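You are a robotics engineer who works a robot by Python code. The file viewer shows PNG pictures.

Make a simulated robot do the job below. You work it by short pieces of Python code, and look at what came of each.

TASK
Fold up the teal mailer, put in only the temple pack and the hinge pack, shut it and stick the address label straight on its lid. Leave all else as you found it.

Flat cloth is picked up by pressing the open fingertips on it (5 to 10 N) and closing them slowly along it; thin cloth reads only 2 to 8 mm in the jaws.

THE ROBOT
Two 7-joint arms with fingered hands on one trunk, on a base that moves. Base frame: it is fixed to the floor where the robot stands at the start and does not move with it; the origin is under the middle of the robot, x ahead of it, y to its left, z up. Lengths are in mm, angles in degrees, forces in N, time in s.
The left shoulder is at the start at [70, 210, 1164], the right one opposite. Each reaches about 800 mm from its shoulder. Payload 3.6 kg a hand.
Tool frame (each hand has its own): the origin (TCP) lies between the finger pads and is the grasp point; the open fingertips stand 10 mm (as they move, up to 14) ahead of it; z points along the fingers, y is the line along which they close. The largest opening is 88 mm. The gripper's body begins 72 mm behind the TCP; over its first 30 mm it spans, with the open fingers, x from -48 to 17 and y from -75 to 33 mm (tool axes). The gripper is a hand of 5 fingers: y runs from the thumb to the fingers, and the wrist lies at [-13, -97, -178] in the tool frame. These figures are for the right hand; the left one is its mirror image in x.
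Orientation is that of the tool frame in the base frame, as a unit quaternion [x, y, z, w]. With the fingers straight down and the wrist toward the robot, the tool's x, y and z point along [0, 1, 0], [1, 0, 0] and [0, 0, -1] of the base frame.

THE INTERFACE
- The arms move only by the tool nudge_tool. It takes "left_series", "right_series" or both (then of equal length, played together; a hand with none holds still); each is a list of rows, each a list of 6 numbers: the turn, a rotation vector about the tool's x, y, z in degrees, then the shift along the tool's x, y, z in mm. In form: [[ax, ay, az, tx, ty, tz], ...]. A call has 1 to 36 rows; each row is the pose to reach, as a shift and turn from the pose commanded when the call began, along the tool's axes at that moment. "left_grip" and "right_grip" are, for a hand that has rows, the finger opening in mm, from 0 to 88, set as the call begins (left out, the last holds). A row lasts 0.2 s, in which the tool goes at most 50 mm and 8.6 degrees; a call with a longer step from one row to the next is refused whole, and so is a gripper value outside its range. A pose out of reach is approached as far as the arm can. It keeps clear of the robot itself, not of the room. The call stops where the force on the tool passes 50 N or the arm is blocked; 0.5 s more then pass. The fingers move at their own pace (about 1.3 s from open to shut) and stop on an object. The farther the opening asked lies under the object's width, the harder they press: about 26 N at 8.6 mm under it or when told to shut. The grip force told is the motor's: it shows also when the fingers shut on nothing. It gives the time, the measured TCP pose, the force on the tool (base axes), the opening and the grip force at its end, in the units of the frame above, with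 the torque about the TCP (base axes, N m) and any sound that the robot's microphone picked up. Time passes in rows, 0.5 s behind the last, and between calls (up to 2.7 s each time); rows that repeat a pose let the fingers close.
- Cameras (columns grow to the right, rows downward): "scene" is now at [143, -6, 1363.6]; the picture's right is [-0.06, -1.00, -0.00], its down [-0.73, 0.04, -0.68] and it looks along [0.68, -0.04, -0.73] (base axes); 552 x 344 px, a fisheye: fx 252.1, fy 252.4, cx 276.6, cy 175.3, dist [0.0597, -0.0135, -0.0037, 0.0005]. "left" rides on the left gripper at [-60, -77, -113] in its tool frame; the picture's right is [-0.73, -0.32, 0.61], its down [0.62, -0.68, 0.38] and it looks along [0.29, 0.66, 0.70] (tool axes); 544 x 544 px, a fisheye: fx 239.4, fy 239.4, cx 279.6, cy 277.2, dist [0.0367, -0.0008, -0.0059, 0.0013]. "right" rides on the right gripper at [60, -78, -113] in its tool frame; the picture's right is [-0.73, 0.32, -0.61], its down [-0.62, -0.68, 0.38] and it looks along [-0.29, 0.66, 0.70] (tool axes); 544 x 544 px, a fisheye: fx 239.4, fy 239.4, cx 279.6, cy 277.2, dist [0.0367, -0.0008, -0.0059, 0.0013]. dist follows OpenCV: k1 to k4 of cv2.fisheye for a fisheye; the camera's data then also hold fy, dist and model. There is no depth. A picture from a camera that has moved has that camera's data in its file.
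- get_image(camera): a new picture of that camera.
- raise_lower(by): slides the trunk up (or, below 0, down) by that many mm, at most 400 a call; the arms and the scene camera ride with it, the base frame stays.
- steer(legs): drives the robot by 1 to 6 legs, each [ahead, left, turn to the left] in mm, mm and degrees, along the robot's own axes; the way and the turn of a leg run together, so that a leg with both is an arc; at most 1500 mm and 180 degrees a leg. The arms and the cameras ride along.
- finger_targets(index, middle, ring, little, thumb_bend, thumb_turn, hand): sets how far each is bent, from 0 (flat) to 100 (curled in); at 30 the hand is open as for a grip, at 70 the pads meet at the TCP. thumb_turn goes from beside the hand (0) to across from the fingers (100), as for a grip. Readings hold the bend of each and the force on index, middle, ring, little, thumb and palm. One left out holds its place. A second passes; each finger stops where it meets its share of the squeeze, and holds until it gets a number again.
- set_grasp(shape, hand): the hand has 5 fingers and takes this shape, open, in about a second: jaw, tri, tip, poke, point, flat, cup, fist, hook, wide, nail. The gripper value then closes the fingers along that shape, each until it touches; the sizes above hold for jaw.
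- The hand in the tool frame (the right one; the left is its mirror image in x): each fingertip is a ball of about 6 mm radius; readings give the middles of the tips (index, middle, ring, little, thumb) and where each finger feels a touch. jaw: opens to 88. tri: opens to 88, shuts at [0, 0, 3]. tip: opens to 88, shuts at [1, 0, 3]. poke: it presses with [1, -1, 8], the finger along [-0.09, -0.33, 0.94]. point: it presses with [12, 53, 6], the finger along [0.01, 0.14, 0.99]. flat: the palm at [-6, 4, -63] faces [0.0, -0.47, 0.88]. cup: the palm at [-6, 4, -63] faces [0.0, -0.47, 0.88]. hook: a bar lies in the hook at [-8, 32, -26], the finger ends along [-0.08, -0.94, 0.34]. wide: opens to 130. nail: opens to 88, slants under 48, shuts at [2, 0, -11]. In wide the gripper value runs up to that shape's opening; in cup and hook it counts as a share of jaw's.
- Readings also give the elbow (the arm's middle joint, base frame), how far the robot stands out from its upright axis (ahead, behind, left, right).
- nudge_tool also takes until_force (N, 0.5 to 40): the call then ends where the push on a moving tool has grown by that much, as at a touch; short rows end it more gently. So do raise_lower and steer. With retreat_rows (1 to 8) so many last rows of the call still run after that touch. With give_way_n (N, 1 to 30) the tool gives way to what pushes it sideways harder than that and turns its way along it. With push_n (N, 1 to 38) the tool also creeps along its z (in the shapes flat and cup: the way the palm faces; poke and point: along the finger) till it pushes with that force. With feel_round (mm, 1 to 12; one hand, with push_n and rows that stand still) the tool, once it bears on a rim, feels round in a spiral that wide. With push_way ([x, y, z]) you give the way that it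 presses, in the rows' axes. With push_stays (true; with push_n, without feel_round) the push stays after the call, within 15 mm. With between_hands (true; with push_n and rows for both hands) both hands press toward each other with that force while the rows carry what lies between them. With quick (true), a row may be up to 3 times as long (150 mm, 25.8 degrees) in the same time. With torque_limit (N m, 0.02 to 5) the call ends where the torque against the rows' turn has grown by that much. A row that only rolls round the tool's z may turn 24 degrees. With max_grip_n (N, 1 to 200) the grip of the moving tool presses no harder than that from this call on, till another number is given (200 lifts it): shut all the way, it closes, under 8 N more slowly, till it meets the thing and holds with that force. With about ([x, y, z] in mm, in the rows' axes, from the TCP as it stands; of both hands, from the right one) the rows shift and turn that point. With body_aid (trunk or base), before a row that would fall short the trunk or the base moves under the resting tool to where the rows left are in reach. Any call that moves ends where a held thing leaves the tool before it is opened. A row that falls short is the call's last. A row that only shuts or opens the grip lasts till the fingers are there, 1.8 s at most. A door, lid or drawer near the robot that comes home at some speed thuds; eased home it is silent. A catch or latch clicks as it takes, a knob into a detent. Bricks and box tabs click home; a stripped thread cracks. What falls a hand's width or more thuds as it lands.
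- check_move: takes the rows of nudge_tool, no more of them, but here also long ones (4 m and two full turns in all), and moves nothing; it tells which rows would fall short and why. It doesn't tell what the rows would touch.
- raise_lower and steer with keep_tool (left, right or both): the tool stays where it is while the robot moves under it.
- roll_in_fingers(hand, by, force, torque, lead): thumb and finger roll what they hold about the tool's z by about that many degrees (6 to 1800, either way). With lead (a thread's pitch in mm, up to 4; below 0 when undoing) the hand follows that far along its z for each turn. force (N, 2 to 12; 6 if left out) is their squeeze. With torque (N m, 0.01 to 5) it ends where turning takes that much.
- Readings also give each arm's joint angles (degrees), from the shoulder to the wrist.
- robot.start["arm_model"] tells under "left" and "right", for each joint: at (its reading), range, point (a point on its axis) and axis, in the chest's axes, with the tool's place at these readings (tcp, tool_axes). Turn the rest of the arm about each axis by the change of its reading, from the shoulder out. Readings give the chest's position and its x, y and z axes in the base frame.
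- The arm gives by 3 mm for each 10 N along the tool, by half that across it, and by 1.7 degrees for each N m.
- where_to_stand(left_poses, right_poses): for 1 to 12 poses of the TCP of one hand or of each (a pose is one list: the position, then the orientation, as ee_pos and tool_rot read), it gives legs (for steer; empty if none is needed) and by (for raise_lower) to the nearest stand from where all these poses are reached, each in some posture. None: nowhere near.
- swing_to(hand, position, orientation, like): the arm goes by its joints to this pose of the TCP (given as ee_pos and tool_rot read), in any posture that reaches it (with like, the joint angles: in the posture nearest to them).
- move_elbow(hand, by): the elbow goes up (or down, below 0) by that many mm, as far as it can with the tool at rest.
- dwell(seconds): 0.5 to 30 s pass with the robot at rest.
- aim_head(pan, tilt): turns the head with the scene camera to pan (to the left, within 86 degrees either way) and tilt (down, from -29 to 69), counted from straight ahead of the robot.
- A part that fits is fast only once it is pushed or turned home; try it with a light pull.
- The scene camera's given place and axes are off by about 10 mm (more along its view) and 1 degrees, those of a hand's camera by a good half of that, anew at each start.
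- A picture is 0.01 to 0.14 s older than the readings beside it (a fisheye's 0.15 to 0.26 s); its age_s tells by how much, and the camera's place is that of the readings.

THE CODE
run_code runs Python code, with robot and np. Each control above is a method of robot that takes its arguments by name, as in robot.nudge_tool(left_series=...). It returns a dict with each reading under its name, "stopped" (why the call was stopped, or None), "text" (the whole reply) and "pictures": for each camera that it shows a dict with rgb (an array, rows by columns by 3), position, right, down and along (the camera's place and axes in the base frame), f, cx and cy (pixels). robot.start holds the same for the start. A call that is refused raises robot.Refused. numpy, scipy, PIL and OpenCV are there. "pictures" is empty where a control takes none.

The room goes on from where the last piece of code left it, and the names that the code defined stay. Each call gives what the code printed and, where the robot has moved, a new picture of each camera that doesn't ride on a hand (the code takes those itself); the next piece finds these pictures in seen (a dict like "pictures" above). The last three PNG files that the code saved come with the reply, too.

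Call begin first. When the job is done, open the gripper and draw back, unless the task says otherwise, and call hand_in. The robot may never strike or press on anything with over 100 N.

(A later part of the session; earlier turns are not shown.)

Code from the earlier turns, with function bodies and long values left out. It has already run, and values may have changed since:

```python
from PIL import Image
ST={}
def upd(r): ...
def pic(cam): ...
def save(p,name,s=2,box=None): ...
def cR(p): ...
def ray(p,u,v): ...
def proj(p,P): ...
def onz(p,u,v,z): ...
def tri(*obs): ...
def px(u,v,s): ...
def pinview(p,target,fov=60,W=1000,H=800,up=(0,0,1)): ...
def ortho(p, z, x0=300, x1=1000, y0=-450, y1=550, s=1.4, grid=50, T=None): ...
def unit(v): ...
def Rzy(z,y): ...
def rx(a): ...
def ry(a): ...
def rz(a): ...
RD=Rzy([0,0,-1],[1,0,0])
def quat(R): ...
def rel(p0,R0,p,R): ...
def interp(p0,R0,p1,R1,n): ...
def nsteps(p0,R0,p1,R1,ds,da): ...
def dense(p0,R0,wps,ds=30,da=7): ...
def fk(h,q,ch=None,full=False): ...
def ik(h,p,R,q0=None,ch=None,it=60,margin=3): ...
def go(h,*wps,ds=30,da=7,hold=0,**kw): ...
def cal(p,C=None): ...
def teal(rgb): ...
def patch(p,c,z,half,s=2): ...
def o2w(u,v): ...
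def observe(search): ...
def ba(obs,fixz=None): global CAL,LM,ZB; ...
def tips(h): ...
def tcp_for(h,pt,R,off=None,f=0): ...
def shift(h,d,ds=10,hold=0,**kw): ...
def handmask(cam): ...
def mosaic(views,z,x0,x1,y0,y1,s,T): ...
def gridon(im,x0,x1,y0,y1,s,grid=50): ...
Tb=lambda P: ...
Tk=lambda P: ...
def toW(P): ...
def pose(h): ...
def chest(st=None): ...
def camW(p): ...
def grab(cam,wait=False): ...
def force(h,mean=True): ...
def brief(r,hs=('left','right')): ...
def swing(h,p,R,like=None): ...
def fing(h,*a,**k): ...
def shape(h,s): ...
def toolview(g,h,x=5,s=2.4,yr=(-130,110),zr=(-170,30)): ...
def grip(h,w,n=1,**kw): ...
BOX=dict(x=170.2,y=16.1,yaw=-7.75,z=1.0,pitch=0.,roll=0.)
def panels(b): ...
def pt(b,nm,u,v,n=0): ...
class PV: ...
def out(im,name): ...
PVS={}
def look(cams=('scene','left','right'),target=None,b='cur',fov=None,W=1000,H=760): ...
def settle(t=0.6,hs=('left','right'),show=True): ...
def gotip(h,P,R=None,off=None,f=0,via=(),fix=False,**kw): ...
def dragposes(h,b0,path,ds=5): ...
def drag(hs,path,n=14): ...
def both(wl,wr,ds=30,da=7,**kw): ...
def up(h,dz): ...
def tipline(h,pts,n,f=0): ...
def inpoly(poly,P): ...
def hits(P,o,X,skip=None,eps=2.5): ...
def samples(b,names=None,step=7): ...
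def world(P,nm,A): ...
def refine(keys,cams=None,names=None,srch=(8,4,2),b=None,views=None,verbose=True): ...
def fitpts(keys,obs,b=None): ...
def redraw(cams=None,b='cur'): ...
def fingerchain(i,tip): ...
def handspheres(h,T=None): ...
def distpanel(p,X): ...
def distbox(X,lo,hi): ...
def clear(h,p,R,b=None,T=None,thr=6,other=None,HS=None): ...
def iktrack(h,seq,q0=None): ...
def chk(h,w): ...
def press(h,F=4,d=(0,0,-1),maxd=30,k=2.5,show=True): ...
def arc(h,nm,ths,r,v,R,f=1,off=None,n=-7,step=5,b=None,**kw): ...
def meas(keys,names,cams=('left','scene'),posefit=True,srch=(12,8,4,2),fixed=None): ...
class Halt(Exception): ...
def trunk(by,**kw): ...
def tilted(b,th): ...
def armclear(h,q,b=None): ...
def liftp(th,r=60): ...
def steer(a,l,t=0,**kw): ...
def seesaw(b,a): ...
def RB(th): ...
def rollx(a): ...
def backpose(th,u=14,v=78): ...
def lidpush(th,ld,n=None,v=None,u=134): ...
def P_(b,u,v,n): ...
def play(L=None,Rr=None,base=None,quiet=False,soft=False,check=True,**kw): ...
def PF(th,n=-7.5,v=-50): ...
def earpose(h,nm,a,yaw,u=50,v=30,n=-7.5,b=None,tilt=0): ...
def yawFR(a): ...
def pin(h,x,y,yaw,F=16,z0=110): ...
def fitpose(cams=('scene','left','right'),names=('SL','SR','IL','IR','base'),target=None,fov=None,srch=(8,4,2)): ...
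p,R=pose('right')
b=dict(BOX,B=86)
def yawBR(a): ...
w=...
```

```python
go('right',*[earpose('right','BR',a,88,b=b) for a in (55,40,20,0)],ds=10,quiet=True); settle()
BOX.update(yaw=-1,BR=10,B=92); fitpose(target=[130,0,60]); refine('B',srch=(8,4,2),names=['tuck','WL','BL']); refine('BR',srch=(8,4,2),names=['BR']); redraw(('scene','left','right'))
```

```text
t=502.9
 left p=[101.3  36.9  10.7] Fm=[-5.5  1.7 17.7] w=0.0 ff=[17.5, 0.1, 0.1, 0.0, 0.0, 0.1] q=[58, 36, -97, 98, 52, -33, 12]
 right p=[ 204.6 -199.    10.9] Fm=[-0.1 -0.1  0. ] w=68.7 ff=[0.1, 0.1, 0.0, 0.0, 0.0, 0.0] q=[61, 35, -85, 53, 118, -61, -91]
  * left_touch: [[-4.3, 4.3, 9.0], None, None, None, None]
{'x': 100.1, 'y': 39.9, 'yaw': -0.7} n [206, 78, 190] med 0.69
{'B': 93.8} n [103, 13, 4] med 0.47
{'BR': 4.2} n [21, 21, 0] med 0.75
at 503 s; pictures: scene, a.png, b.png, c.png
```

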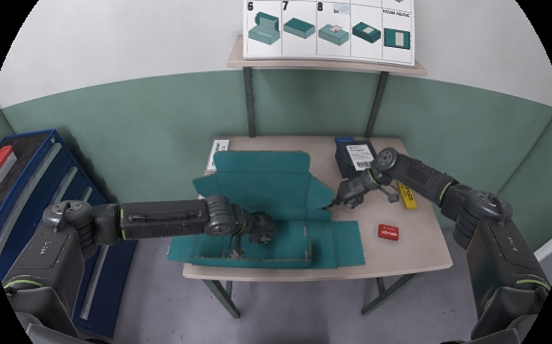

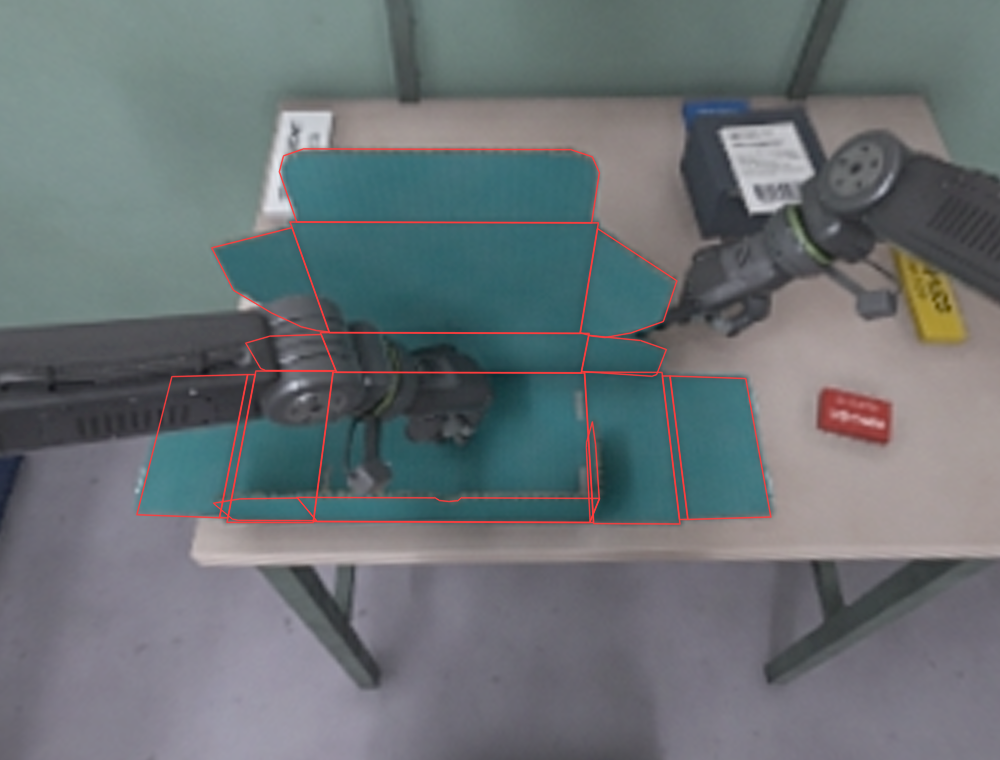

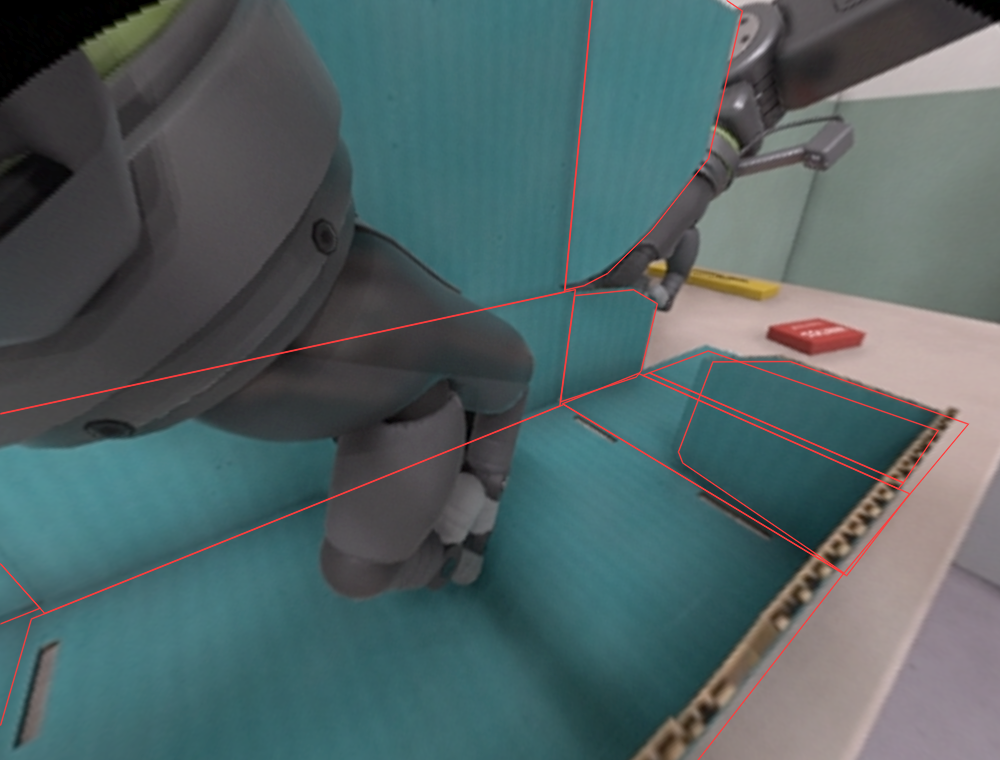

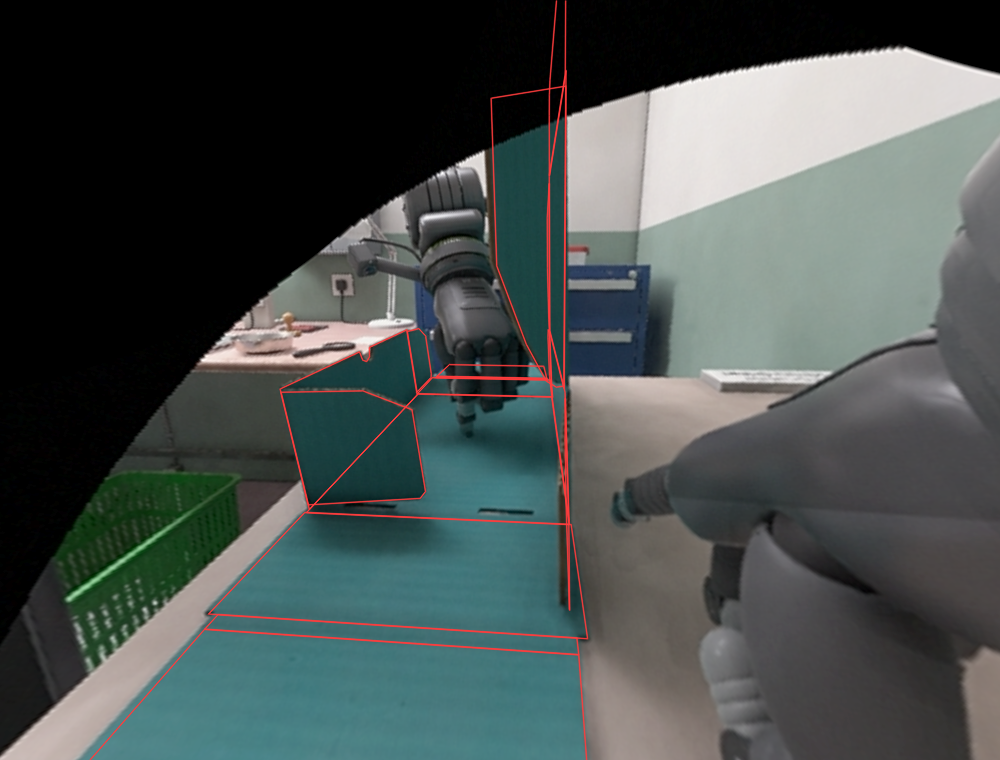

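```python
shift('right',[15,-10,0],quiet=True)
shift('left',[0,0,12],ds=4,quiet=True)
R=rz(BOX['yaw']-75)@RD
gotip('left',pt(BOX,'base',35,-10,13),R,ds=6,quiet=True); press('left',16)
BOX.update(B=83); fitpose(target=[130,0,60]); refine('B',srch=(10,6,3),names=['tuck','WL','BL','WR']); refine('BR',srch=(6,3),names=['BR']); redraw(('scene','right'))
```

```text
left pressing 14.2 tip [132.25  35.24   9.7 ] [13.8, 0.1, 0.1, 0.1, 0.0, 0.1]
{'x': 103.2, 'y': 38.7, 'yaw': -0.8} n [259, 120, 198] med 0.7
{'B': 83.6} n [110, 43, 29] med 0.74
{'BR': 4.6} n [19, 25, 1] med 0.5
at 512 s; pictures: scene, c.png, a.png, b.png
```

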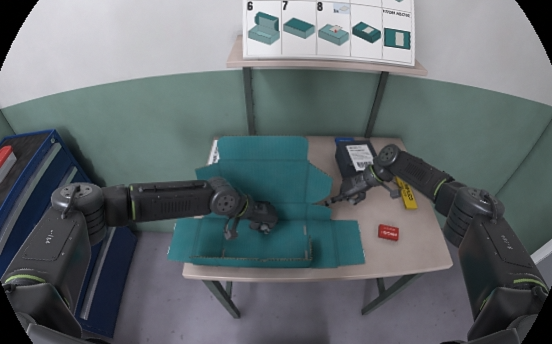

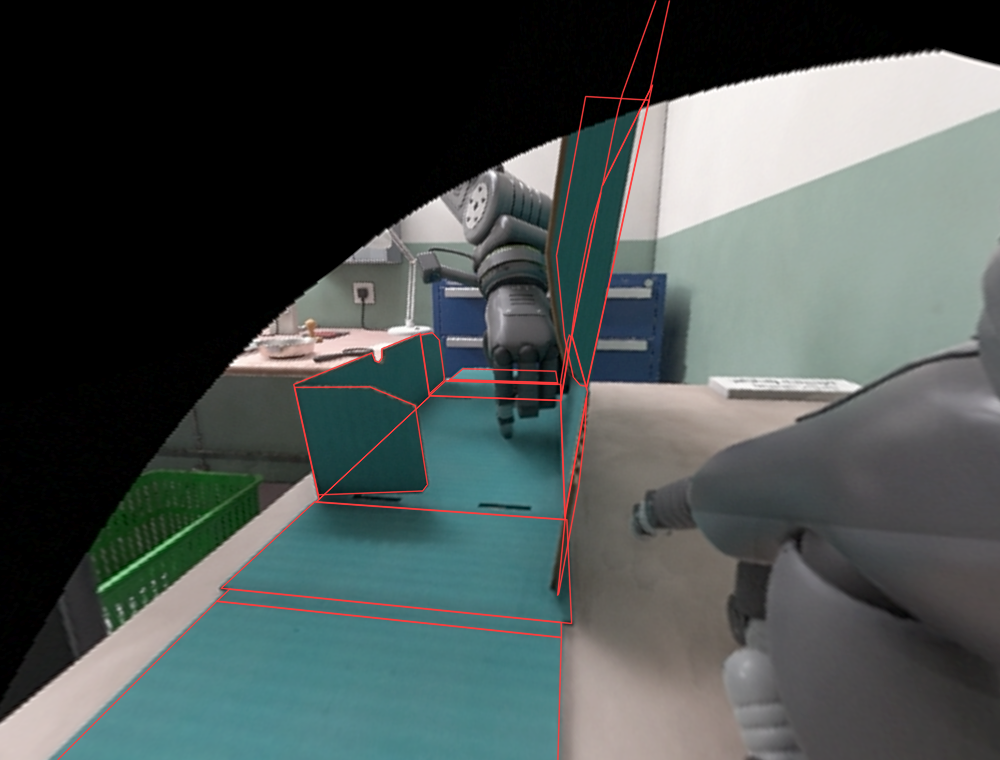

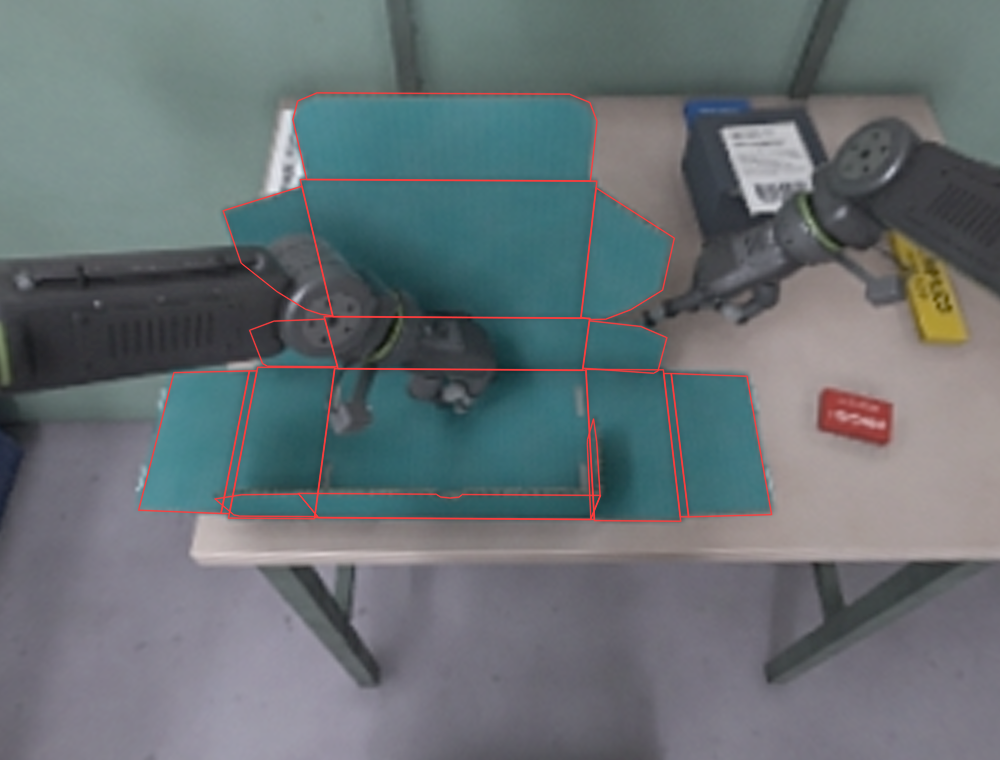

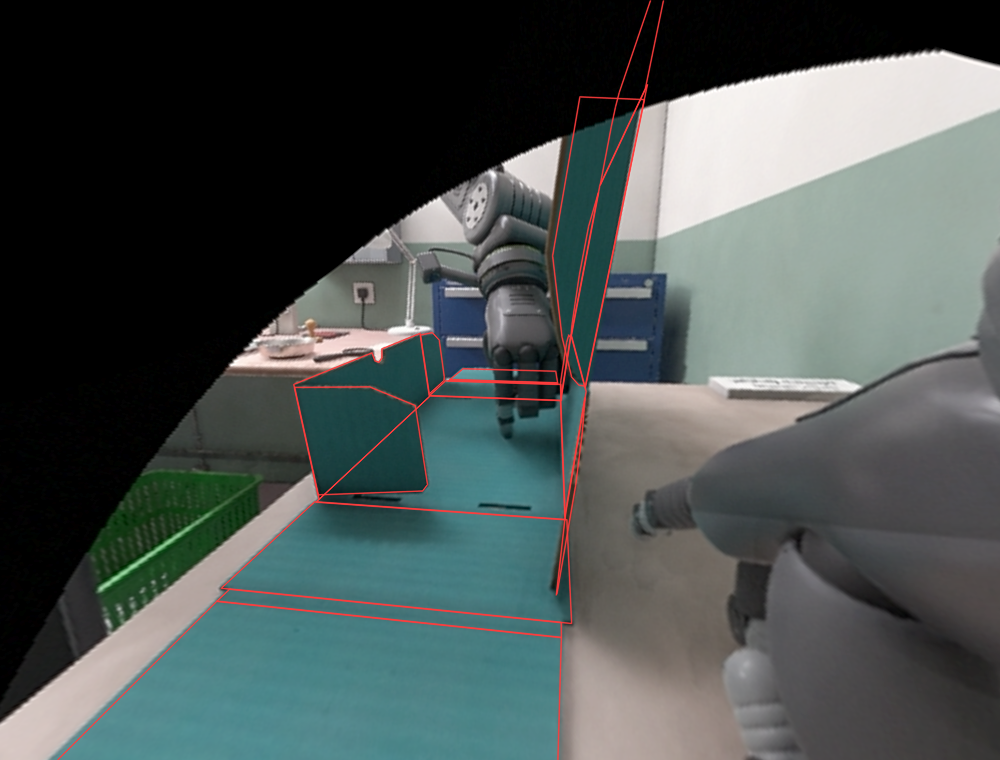

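```python
b=dict(BOX,B=85)
go('right',earpose('right','BR',4,88,b=b,v=25,n=-16),quiet=True)
r=go('right',*[earpose('right','BR',a,88,b=b,v=25) for a in range(5,76,5)],ds=8,until_force=4); settle(hs=['right'])
BOX.update(BR=75); look(('scene','left'),target=[150,-30,40],fov={'scene':50,'left':90,'right':90})
```

```text
t=518.6
 right p=[ 138.3 -178.6    7.4] F=[ 0.4 -0.9  0.3] w=72.0 ff=[1.0, 0.0, 0.0, 0.0, 0.1, 0.0] q=[57, 48, -88, 80, 111, -47, -74]
  * left_touch: [[-4.0, 3.9, 9.3], None, None, None, None]
  * right_touch: [[8.0, 92.0, -28.1], None, None, None, None]
t=519.5
 right p=[ 138.2 -178.4    7.5] Fm=[-0.1 -0.7  0.2] w=66.1 ff=[0.6, 0.1, 0.0, 0.0, 0.1, 0.1] q=[57, 48, -88, 80, 111, -47, -74]
  * left_touch: [[-4.0, 4.3, 8.5], None, None, None, None]
  * right_touch: [[17.1, 83.6, -16.6], None, None, None, None]
at 520 s; pictures: scene, a.png, b.png
```

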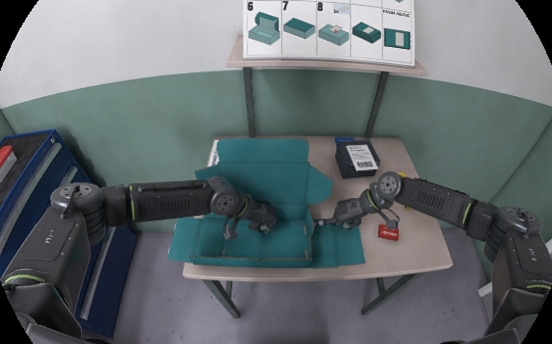

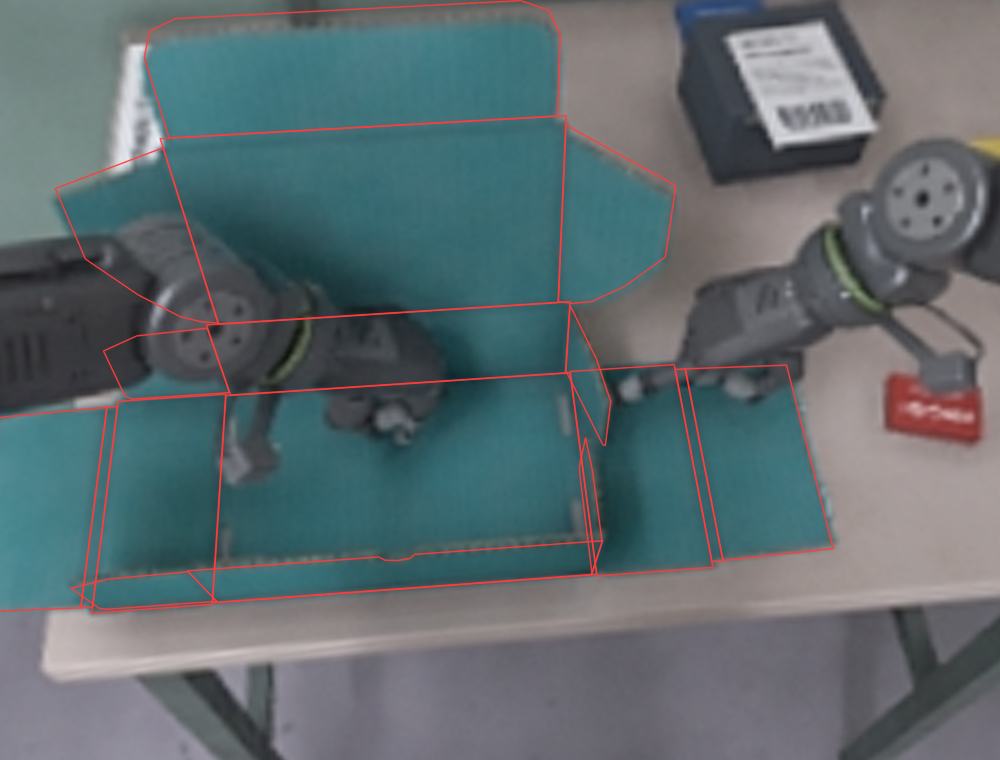

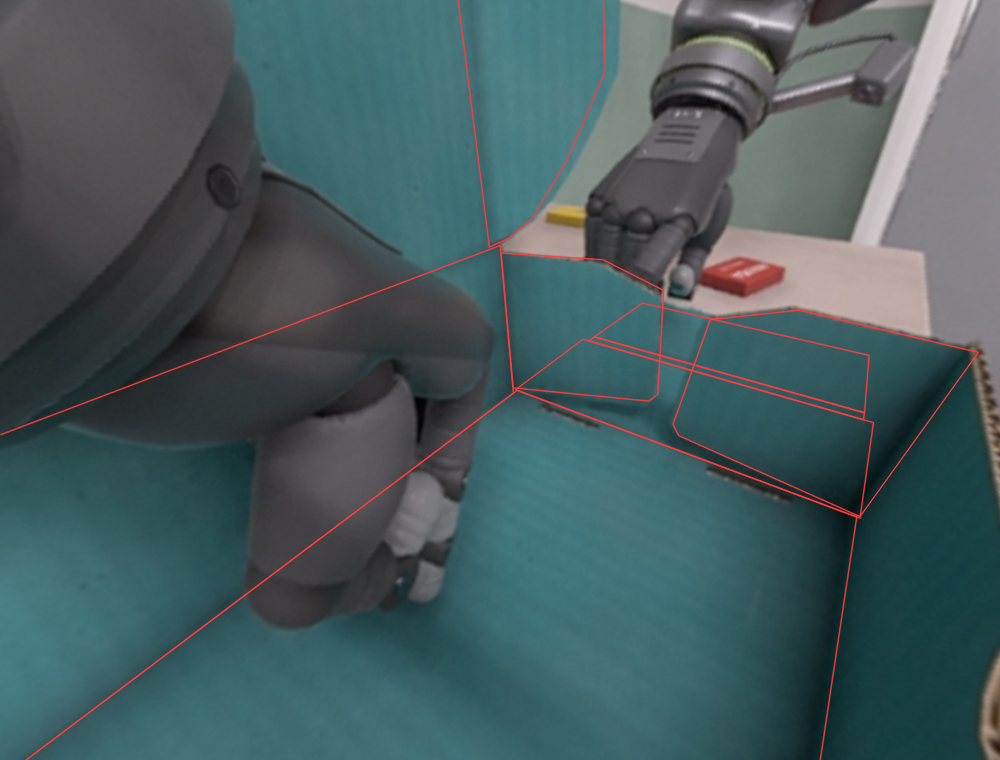

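```python
b=dict(BOX,B=83)
r=go('right',*[earpose('right','BR',a,88,b=b,v=25) for a in list(range(80,121,5))+[123]],ds=8,until_force=4,quiet=True); settle(hs=['right'])
BOX.update(BR=123,B=82); look(('scene','left'),target=[150,-30,40],fov={'scene':50,'left':90,'right':90}); refine('B',cams=('scene','left'),srch=(8,4,2),names=['tuck','WL','WR']); refine('BR',cams=('scene','left'),srch=(8,4,2),names=['BR']); out(PVS['left'].draw(BOX),'d.png')
go('right',*[earpose('right','BR',a,88,b=b,v=25) for a in range(115,60,-10)],ds=10,quiet=True)
p,R=pose('right'); go('right',(p+[-10,-50,10],R),(p+[-60,-60,90],R),quiet=True)
BOX.update(BR=90); look(target=[130,-30,40],fov={'scene':50,'left':90,'right':90}); refine('B',srch=(8,4,2),names=['tuck','WL','WR']); refine('BR',srch=(8,4,2),names=['BR']); redraw(('scene','left'))
out(np.array(Image.open('d.png')),'c.png')
```

```text
t=523.6
 right p=[ 138.6 -137.4   11. ] Fm=[-1.  -0.6  0.1] w=69.7 ff=[1.2, 0.0, 0.1, 0.0, 0.0, 0.1] q=[58, 44, -89, 81, 106, -44, -67]
  * left_touch: [[-4.5, 3.9, 9.4], None, None, None, None]
  * right_touch: [[-1.0, 89.3, -25.0], None, None, None, None]
{'B': 83.2} n [104, 42] med 0.71
{'BR': 128.8} n [20, 15] med 0.57
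{'B': 81.4} n [105, 44, 117] med 0.5
{'BR': 86.5} n [20, 31, 13] med 0.75
at 527 s; pictures: scene, a.png, b.png, c.png
```

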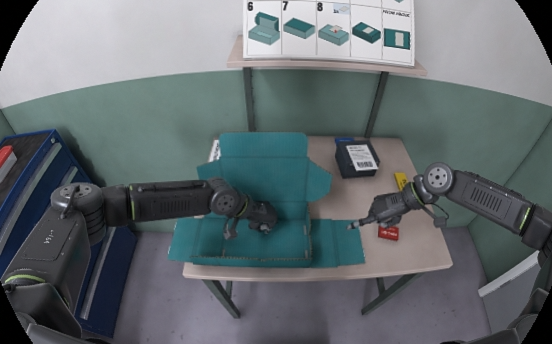

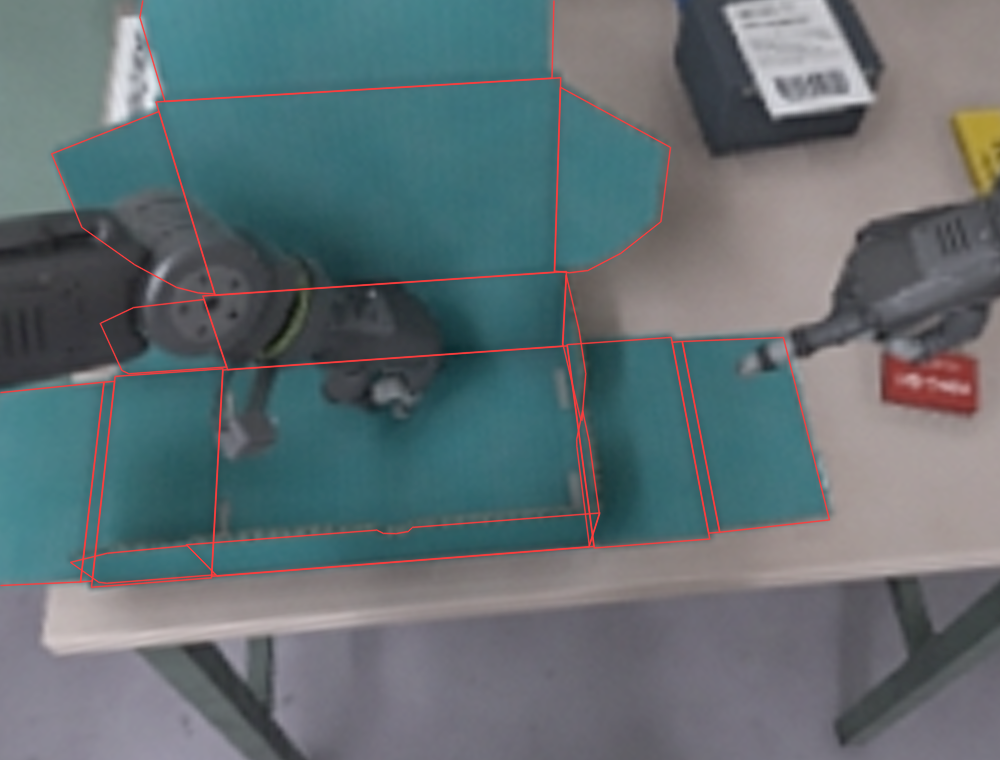

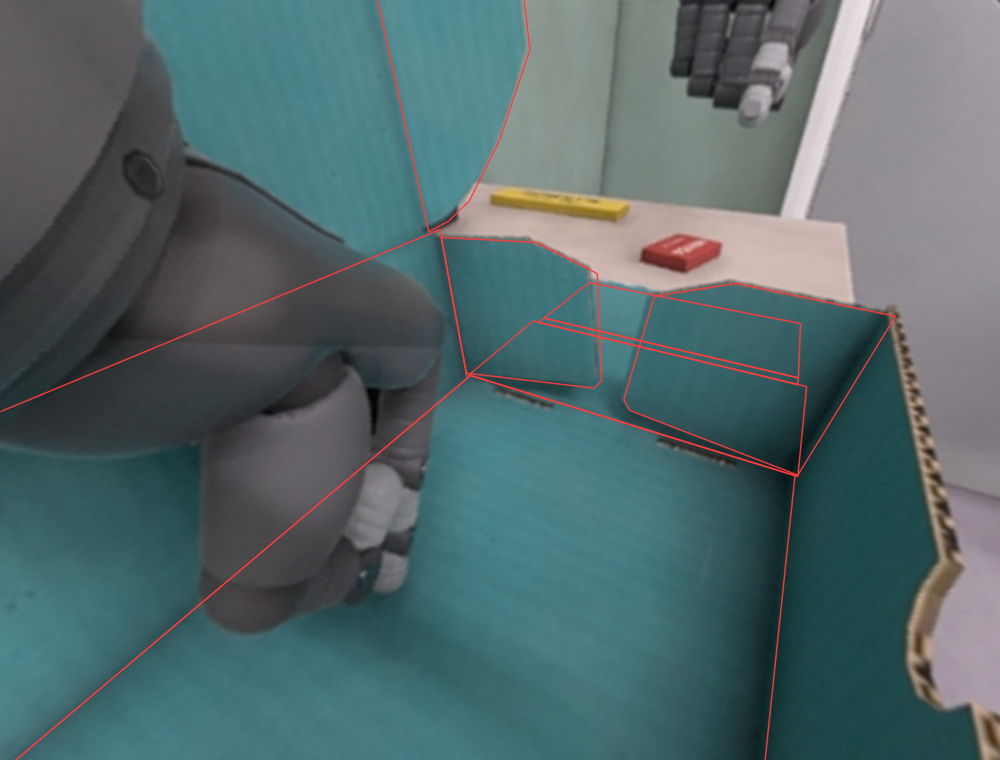

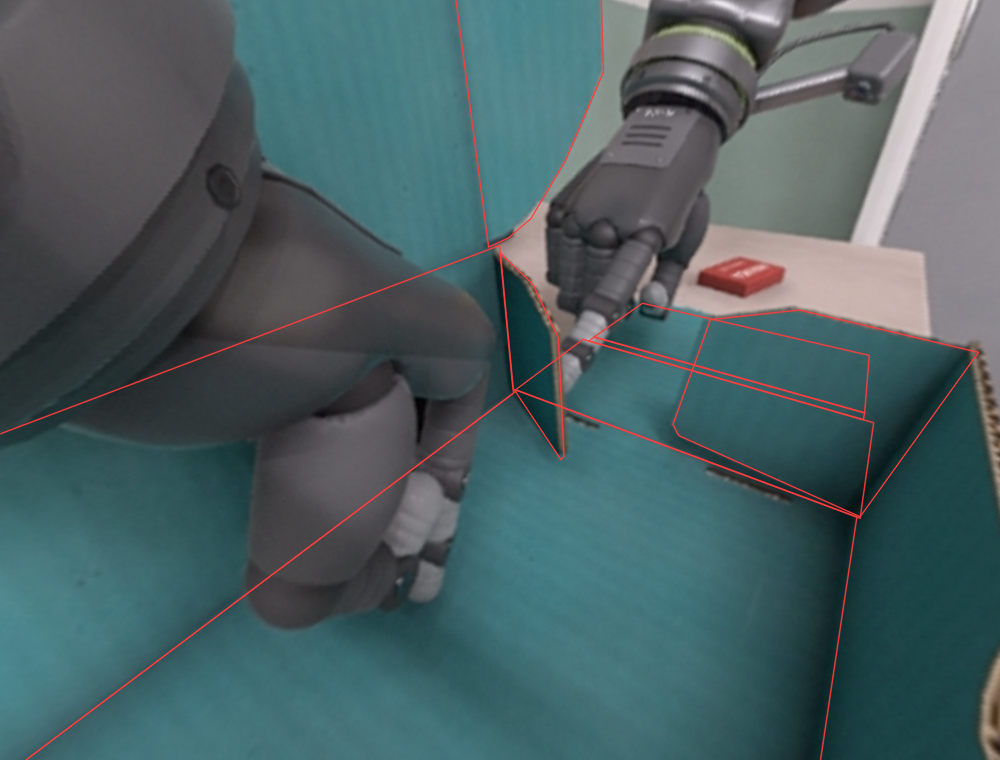

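```python
shift('left',[-6,0,14],ds=5,quiet=True)
p,R=pose('left'); go('left',(p+[-30,10,95],R),(np.array([70,330,120.]),rz(-80)@RD),quiet=True)
fing('left',index=0); fing('left',index=0); shape('right','poke'); settle(1,show=False)
print(ST['left_fingertips'][0])
R=rz(BOX['yaw']+75)@RD
w=[(tcp_for('right',c,R),R) for c in(pt(BOX,'base',0,-20,120),pt(BOX,'base',10,10,30),pt(BOX,'base',35,10,15))]
print([c for c in [clear('right',*x) for x in dense(*pose('right'),w,ds=15)] if c])
go('right',*w[:2],quiet=True); go('right',w[2],ds=8,quiet=True); press('right',16)
fitpose(target=[130,60,60]); refine('B',srch=(8,4,2),names=['tuck','WL','BL','WR']); redraw(('scene','left'))
```

```text
[-8.2, 70.3, -8.6]
[['B/lit1:1', 'B/palm:1', 'lid/palm:-0', 'lid/lit1:1']]
right pressing 14.1 tip [136.75  50.72   8.5 ] [14.3, 0.0, 0.0, 0.1, 0.1, 0.0]
{'x': 104.5, 'y': 38.5, 'yaw': -1.0} n [257, 138, 156] med 0.52
{'B': 81.5} n [147, 101, 59] med 0.81
at 548 s; pictures: scene, c.png, a.png, b.png
```

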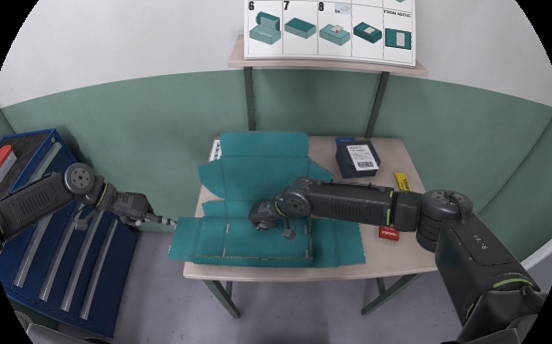

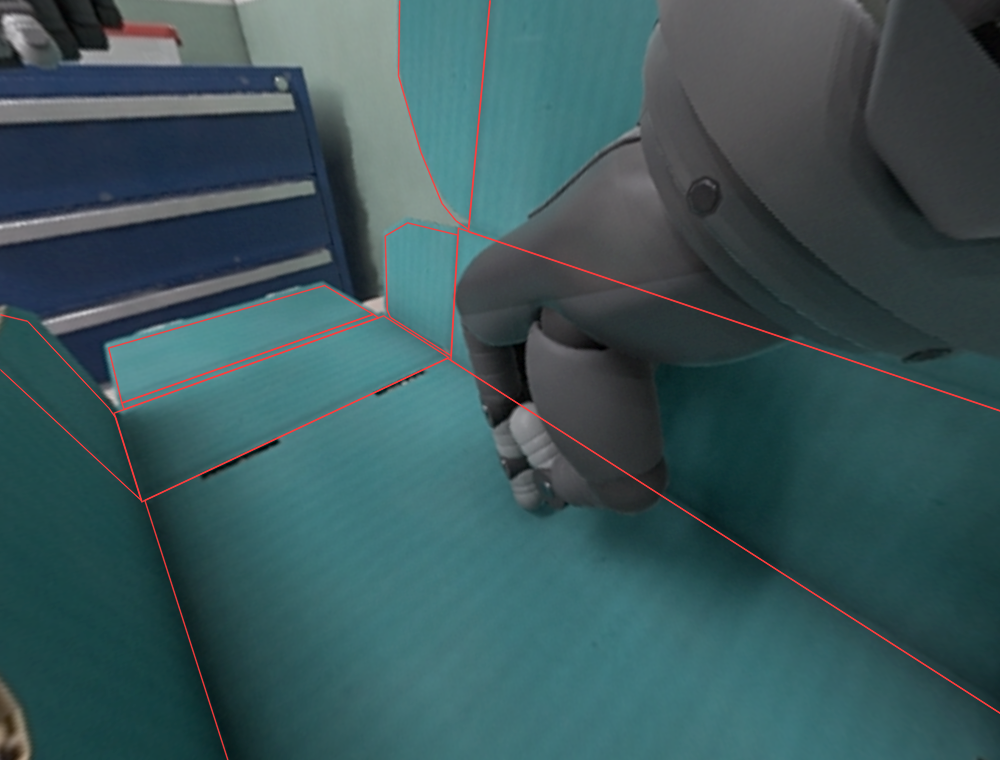

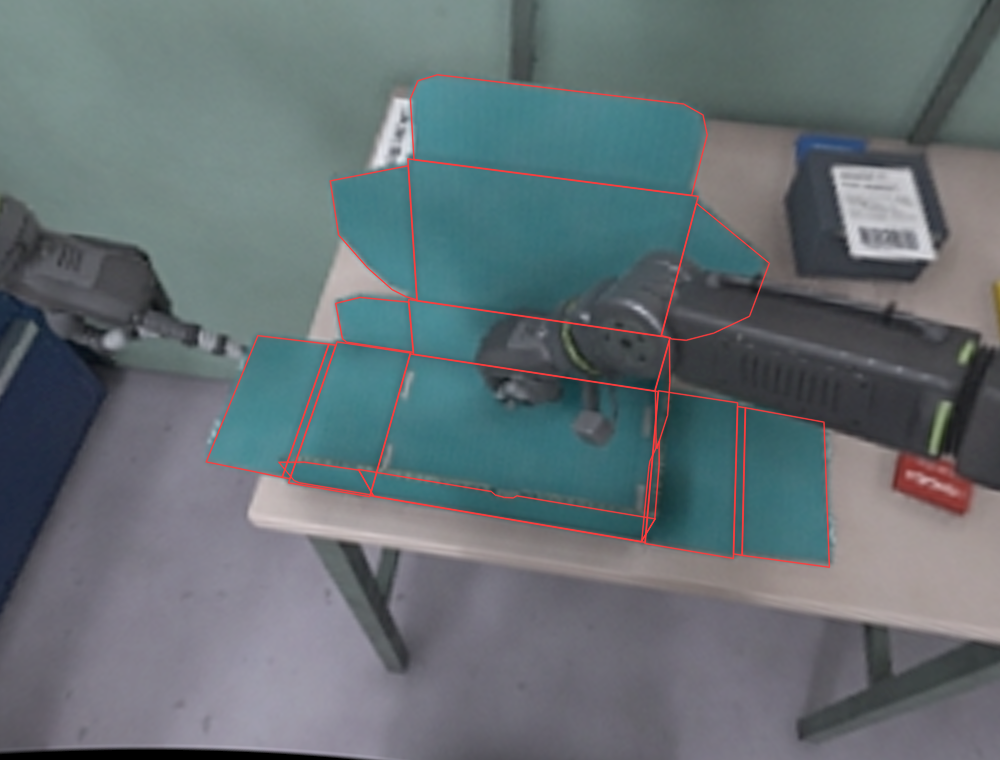

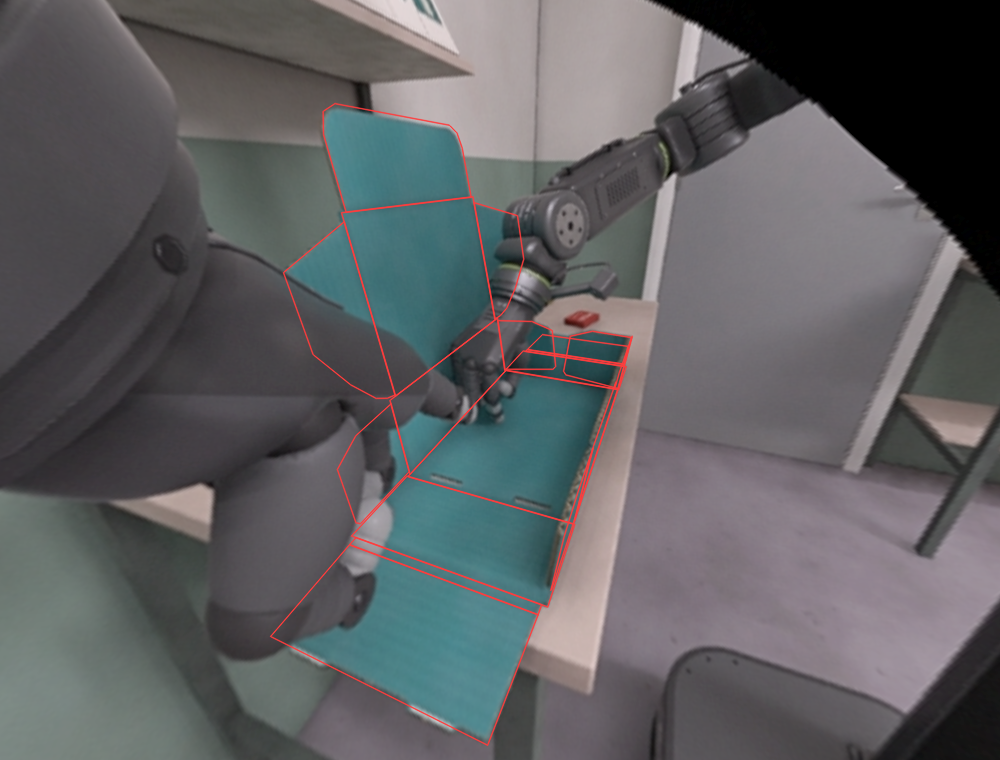

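```python
fing('left',index=0); settle(0.6,show=False); print(ST['left_fingertips'][0],ST['left_bend'])
def earpose(h,nm,a,yaw,u=50,v=30,n=-7.5,b=None,tilt=0):
    b=b or BOX; R=rz(b['yaw']+yaw)@ry(tilt)@RD
    return (pt(dict(b,**{nm:a}),nm,u,v,n)-R@np.array(ST[h+'_fingertips'][0]),R)
b=dict(BOX,B=84)
w=[earpose('left','BL',0,-88,u=110,n=-28,v=70),earpose('left','BL',0,-88,u=100,n=-24,v=27),earpose('left','BL',0,-88,n=-20,v=25)]
print([c for c in [clear('left',*x) for x in dense(*pose('left'),w,ds=15)] if c])
go('left',*w,ds=25,quiet=True)
r=go('left',*[earpose('left','BL',a,-88,b=b,v=25) for a in range(0,76,5)],ds=8,until_force=4); settle(hs=['left'])
BOX.update(BL=75); look(('scene','right'),target=[130,120,40],fov={'scene':50,'left':90,'right':90})
```

```text
[-10.0, 81.6, -21.1] [0.0, 93.0, 95.0, 97.0, 100.0, 100.0]
[]
['left hand would fall short: row 9 (row 9: the arm is stretched; short by 12.0 mm and 0.0 degrees; another posture of the arm reaches the last pose; with body_aid the robot looks for a place from which the rows are in reach)']
Traceback (most recent call last):
  File "code85", line 9, in <module>
    go('left',*w,ds=25,quiet=True)
    ~~^^^^^^^^^^^^^^^^^^^^^^^^^^^^
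  File "code7", line 32, in go
    return play(**{('L' if h=='left' else 'Rr'):s},**kw)
  File "code69", line 10, in play
    print([l[:330] for l in c['text'].split('\n') if 'fall short' in l]); raise Halt('not in reach; nothing moved')
                                                                          ^^^^^^^^^^^^^^^^^^^^^^^^^^^^^^^^^^^^^^^^^
Halt: not in reach; nothing moved
at 551 s; pictures: scene
```

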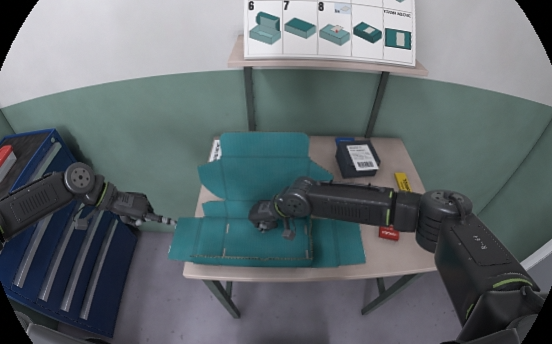

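```python
def yawBL(a): return -78-np.clip(a/60,0,1)*10
w=[earpose('left','BL',0,-78,u=88,n=-5,v=70),earpose('left','BL',0,-78,u=86,n=-18,v=28),earpose('left','BL',0,-78,n=-18,v=25)]
print([c for c in [clear('left',*x) for x in dense(*pose('left'),w,ds=15)] if c])
go('left',*w,ds=25,quiet=True)
r=go('left',*[earpose('left','BL',a,yawBL(a),b=b,v=25) for a in range(0,76,5)],ds=8,until_force=4); settle(hs=['left'])
BOX.update(BL=75); look(('scene','right'),target=[130,120,40],fov={'scene':50,'left':90,'right':90})
```

```text
[['BL/idx2:5']]
t=557.8
 left p=[145.9 256.9  11.2] F=[1.  0.6 0.5] w=71.8 ff=[1.0, 0.1, 0.0, 0.1, 0.0, 0.0] q=[61, 51, -92, 73, 121, -52, -87]
  * left_touch: [[-3.8, 91.3, -25.5], None, None, None, None]
  * right_touch: [[4.8, -4.8, 6.5], None, None, [-44.5, 14.4, -36.9], None]
t=558.6
 left p=[145.7 256.8  11.1] Fm=[ 0.5  0.6 -0.1] w=69.8 ff=[1.0, 0.1, 0.0, 0.0, 0.1, 0.1] q=[61, 51, -92, 73, 121, -52, -87]
  * left_touch: [[-16.4, 87.6, -19.8], None, None, None, None]
  * right_touch: [[5.6, -5.3, 7.4], None, None, None, None]
at 559 s; pictures: scene, a.png, b.png
```

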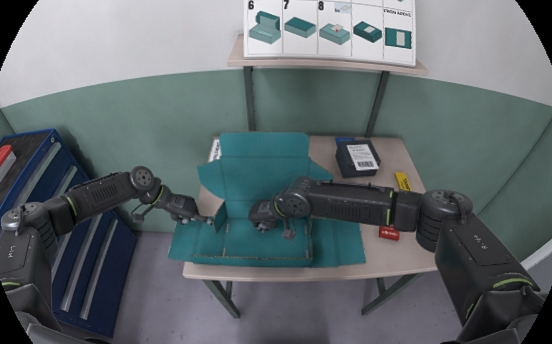

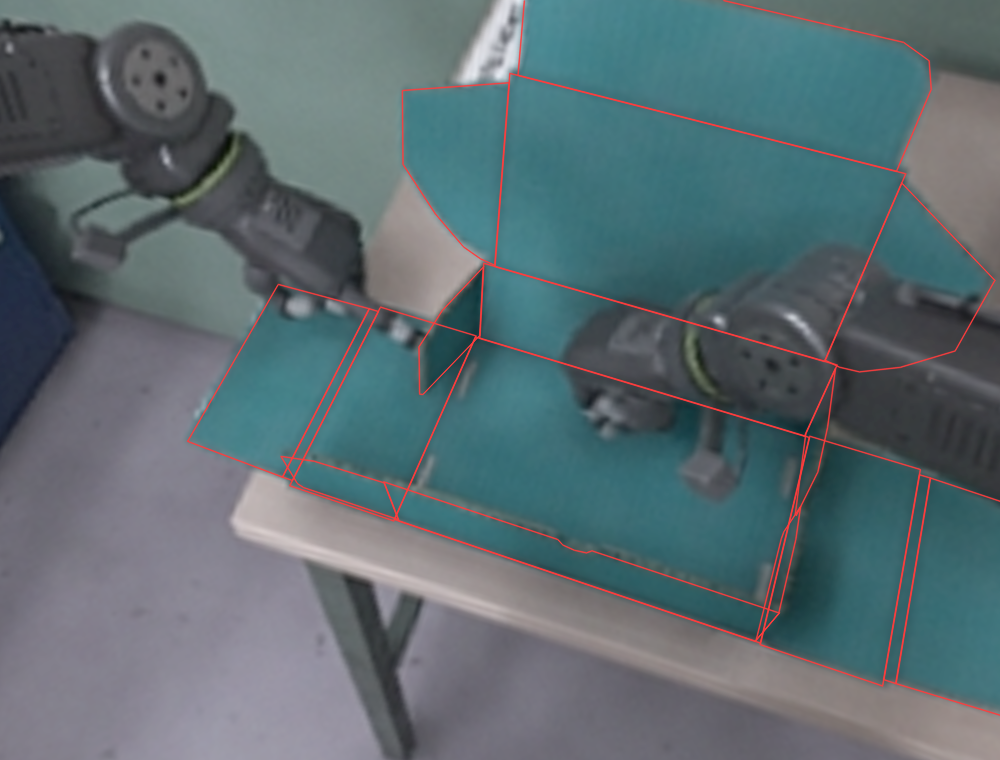

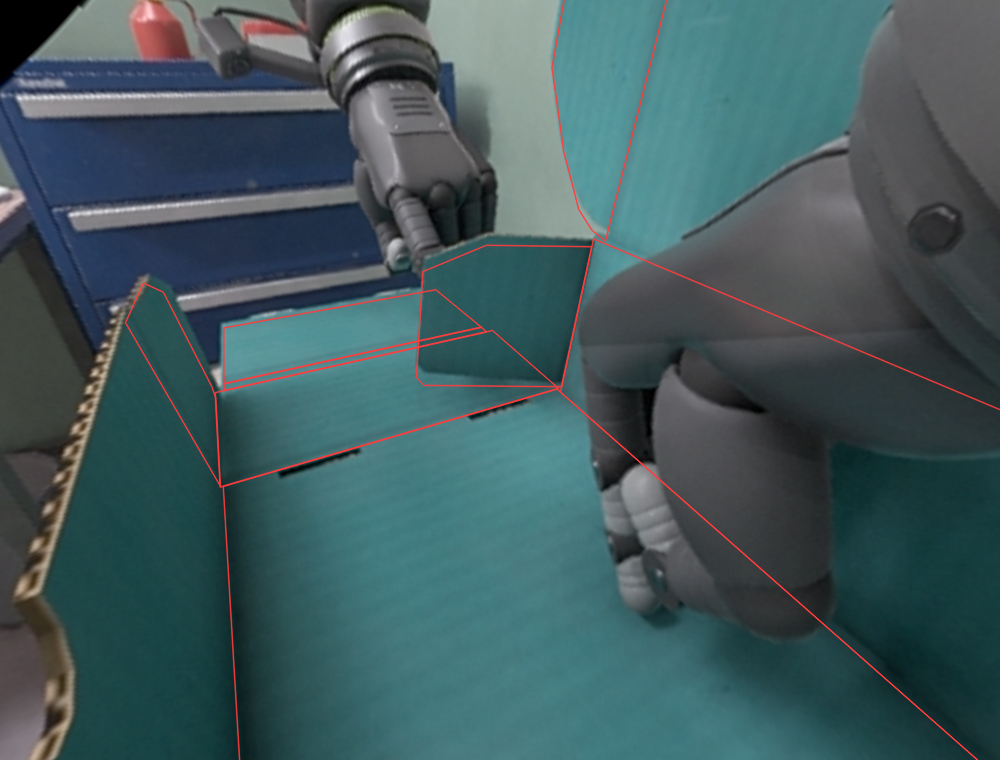

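```python
b=dict(BOX,B=82)
r=go('left',*[earpose('left','BL',a,-88,b=b,v=25) for a in list(range(80,126,5))],ds=8,until_force=4,quiet=True); settle(hs=['left'])
go('left',*[earpose('left','BL',a,-88,b=b,v=25) for a in range(115,60,-10)],ds=10,quiet=True)
BOX.update(BL=89)
def yawFL(a): return -(52+np.clip(a/110,0,1)*40)
p,R=pose('left')
w=[(p+[0,45,15],R),earpose('left','FL',0,-60,u=100,n=30,v=100),earpose('left','FL',0,-55,u=70,n=-24,v=95),earpose('left','FL',0,-52,n=-22,v=25)]
print([c for c in [clear('left',*x) for x in dense(*pose('left'),w,ds=15)] if c])
go('left',*w,ds=25,quiet=True)
b=dict(BOX,F=88)
r=go('left',*[earpose('left','FL',a,yawFL(a),b=b,v=25) for a in range(0,76,5)],ds=8,until_force=4); settle(hs=['left'])
BOX.update(FL=75,F=88); look(('scene','right'),target=[90,120,40],fov={'scene':50,'left':90,'right':90})
```

```text
t=564.1
 left p=[149.2 210.1  11.6] Fm=[-0.9  0.4 -0.2] w=71.1 ff=[0.7, 0.0, 0.0, 0.0, 0.1, 0.0] q=[62, 46, -94, 75, 118, -48, -81]
  * left_touch: [[-7.8, 90.4, -23.8], None, None, None, None]
  * right_touch: [[4.9, 0.7, 8.1], None, None, None, None]
[]
t=576.3
 left p=[ 77.  254.7   4.8] F=[-0.5 -0.2  0.5] w=72.4 ff=[0.6, 0.0, 0.1, 0.0, 0.0, 0.0] q=[62, 62, -101, 93, 117, -35, -75]
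  * left_touch: [[-5.0, 90.7, -24.7], None, None, None, None]
  * right_touch: [[4.2, 2.7, 9.4], None, None, None, None]
t=577.3
 left p=[ 77.3 255.2   4.4] Fm=[-0.2  0.6  0.3] w=68.2 ff=[0.9, 0.0, 0.0, 0.1, 0.0, 0.0] q=[62, 62, -101, 93, 117, -35, -75]
  * left_touch: [[-15.8, 84.3, -17.4], None, None, None, None]
  * right_touch: [[3.3, 1.3, 7.8], None, None, None, None]
at 578 s; pictures: scene, a.png, b.png
```

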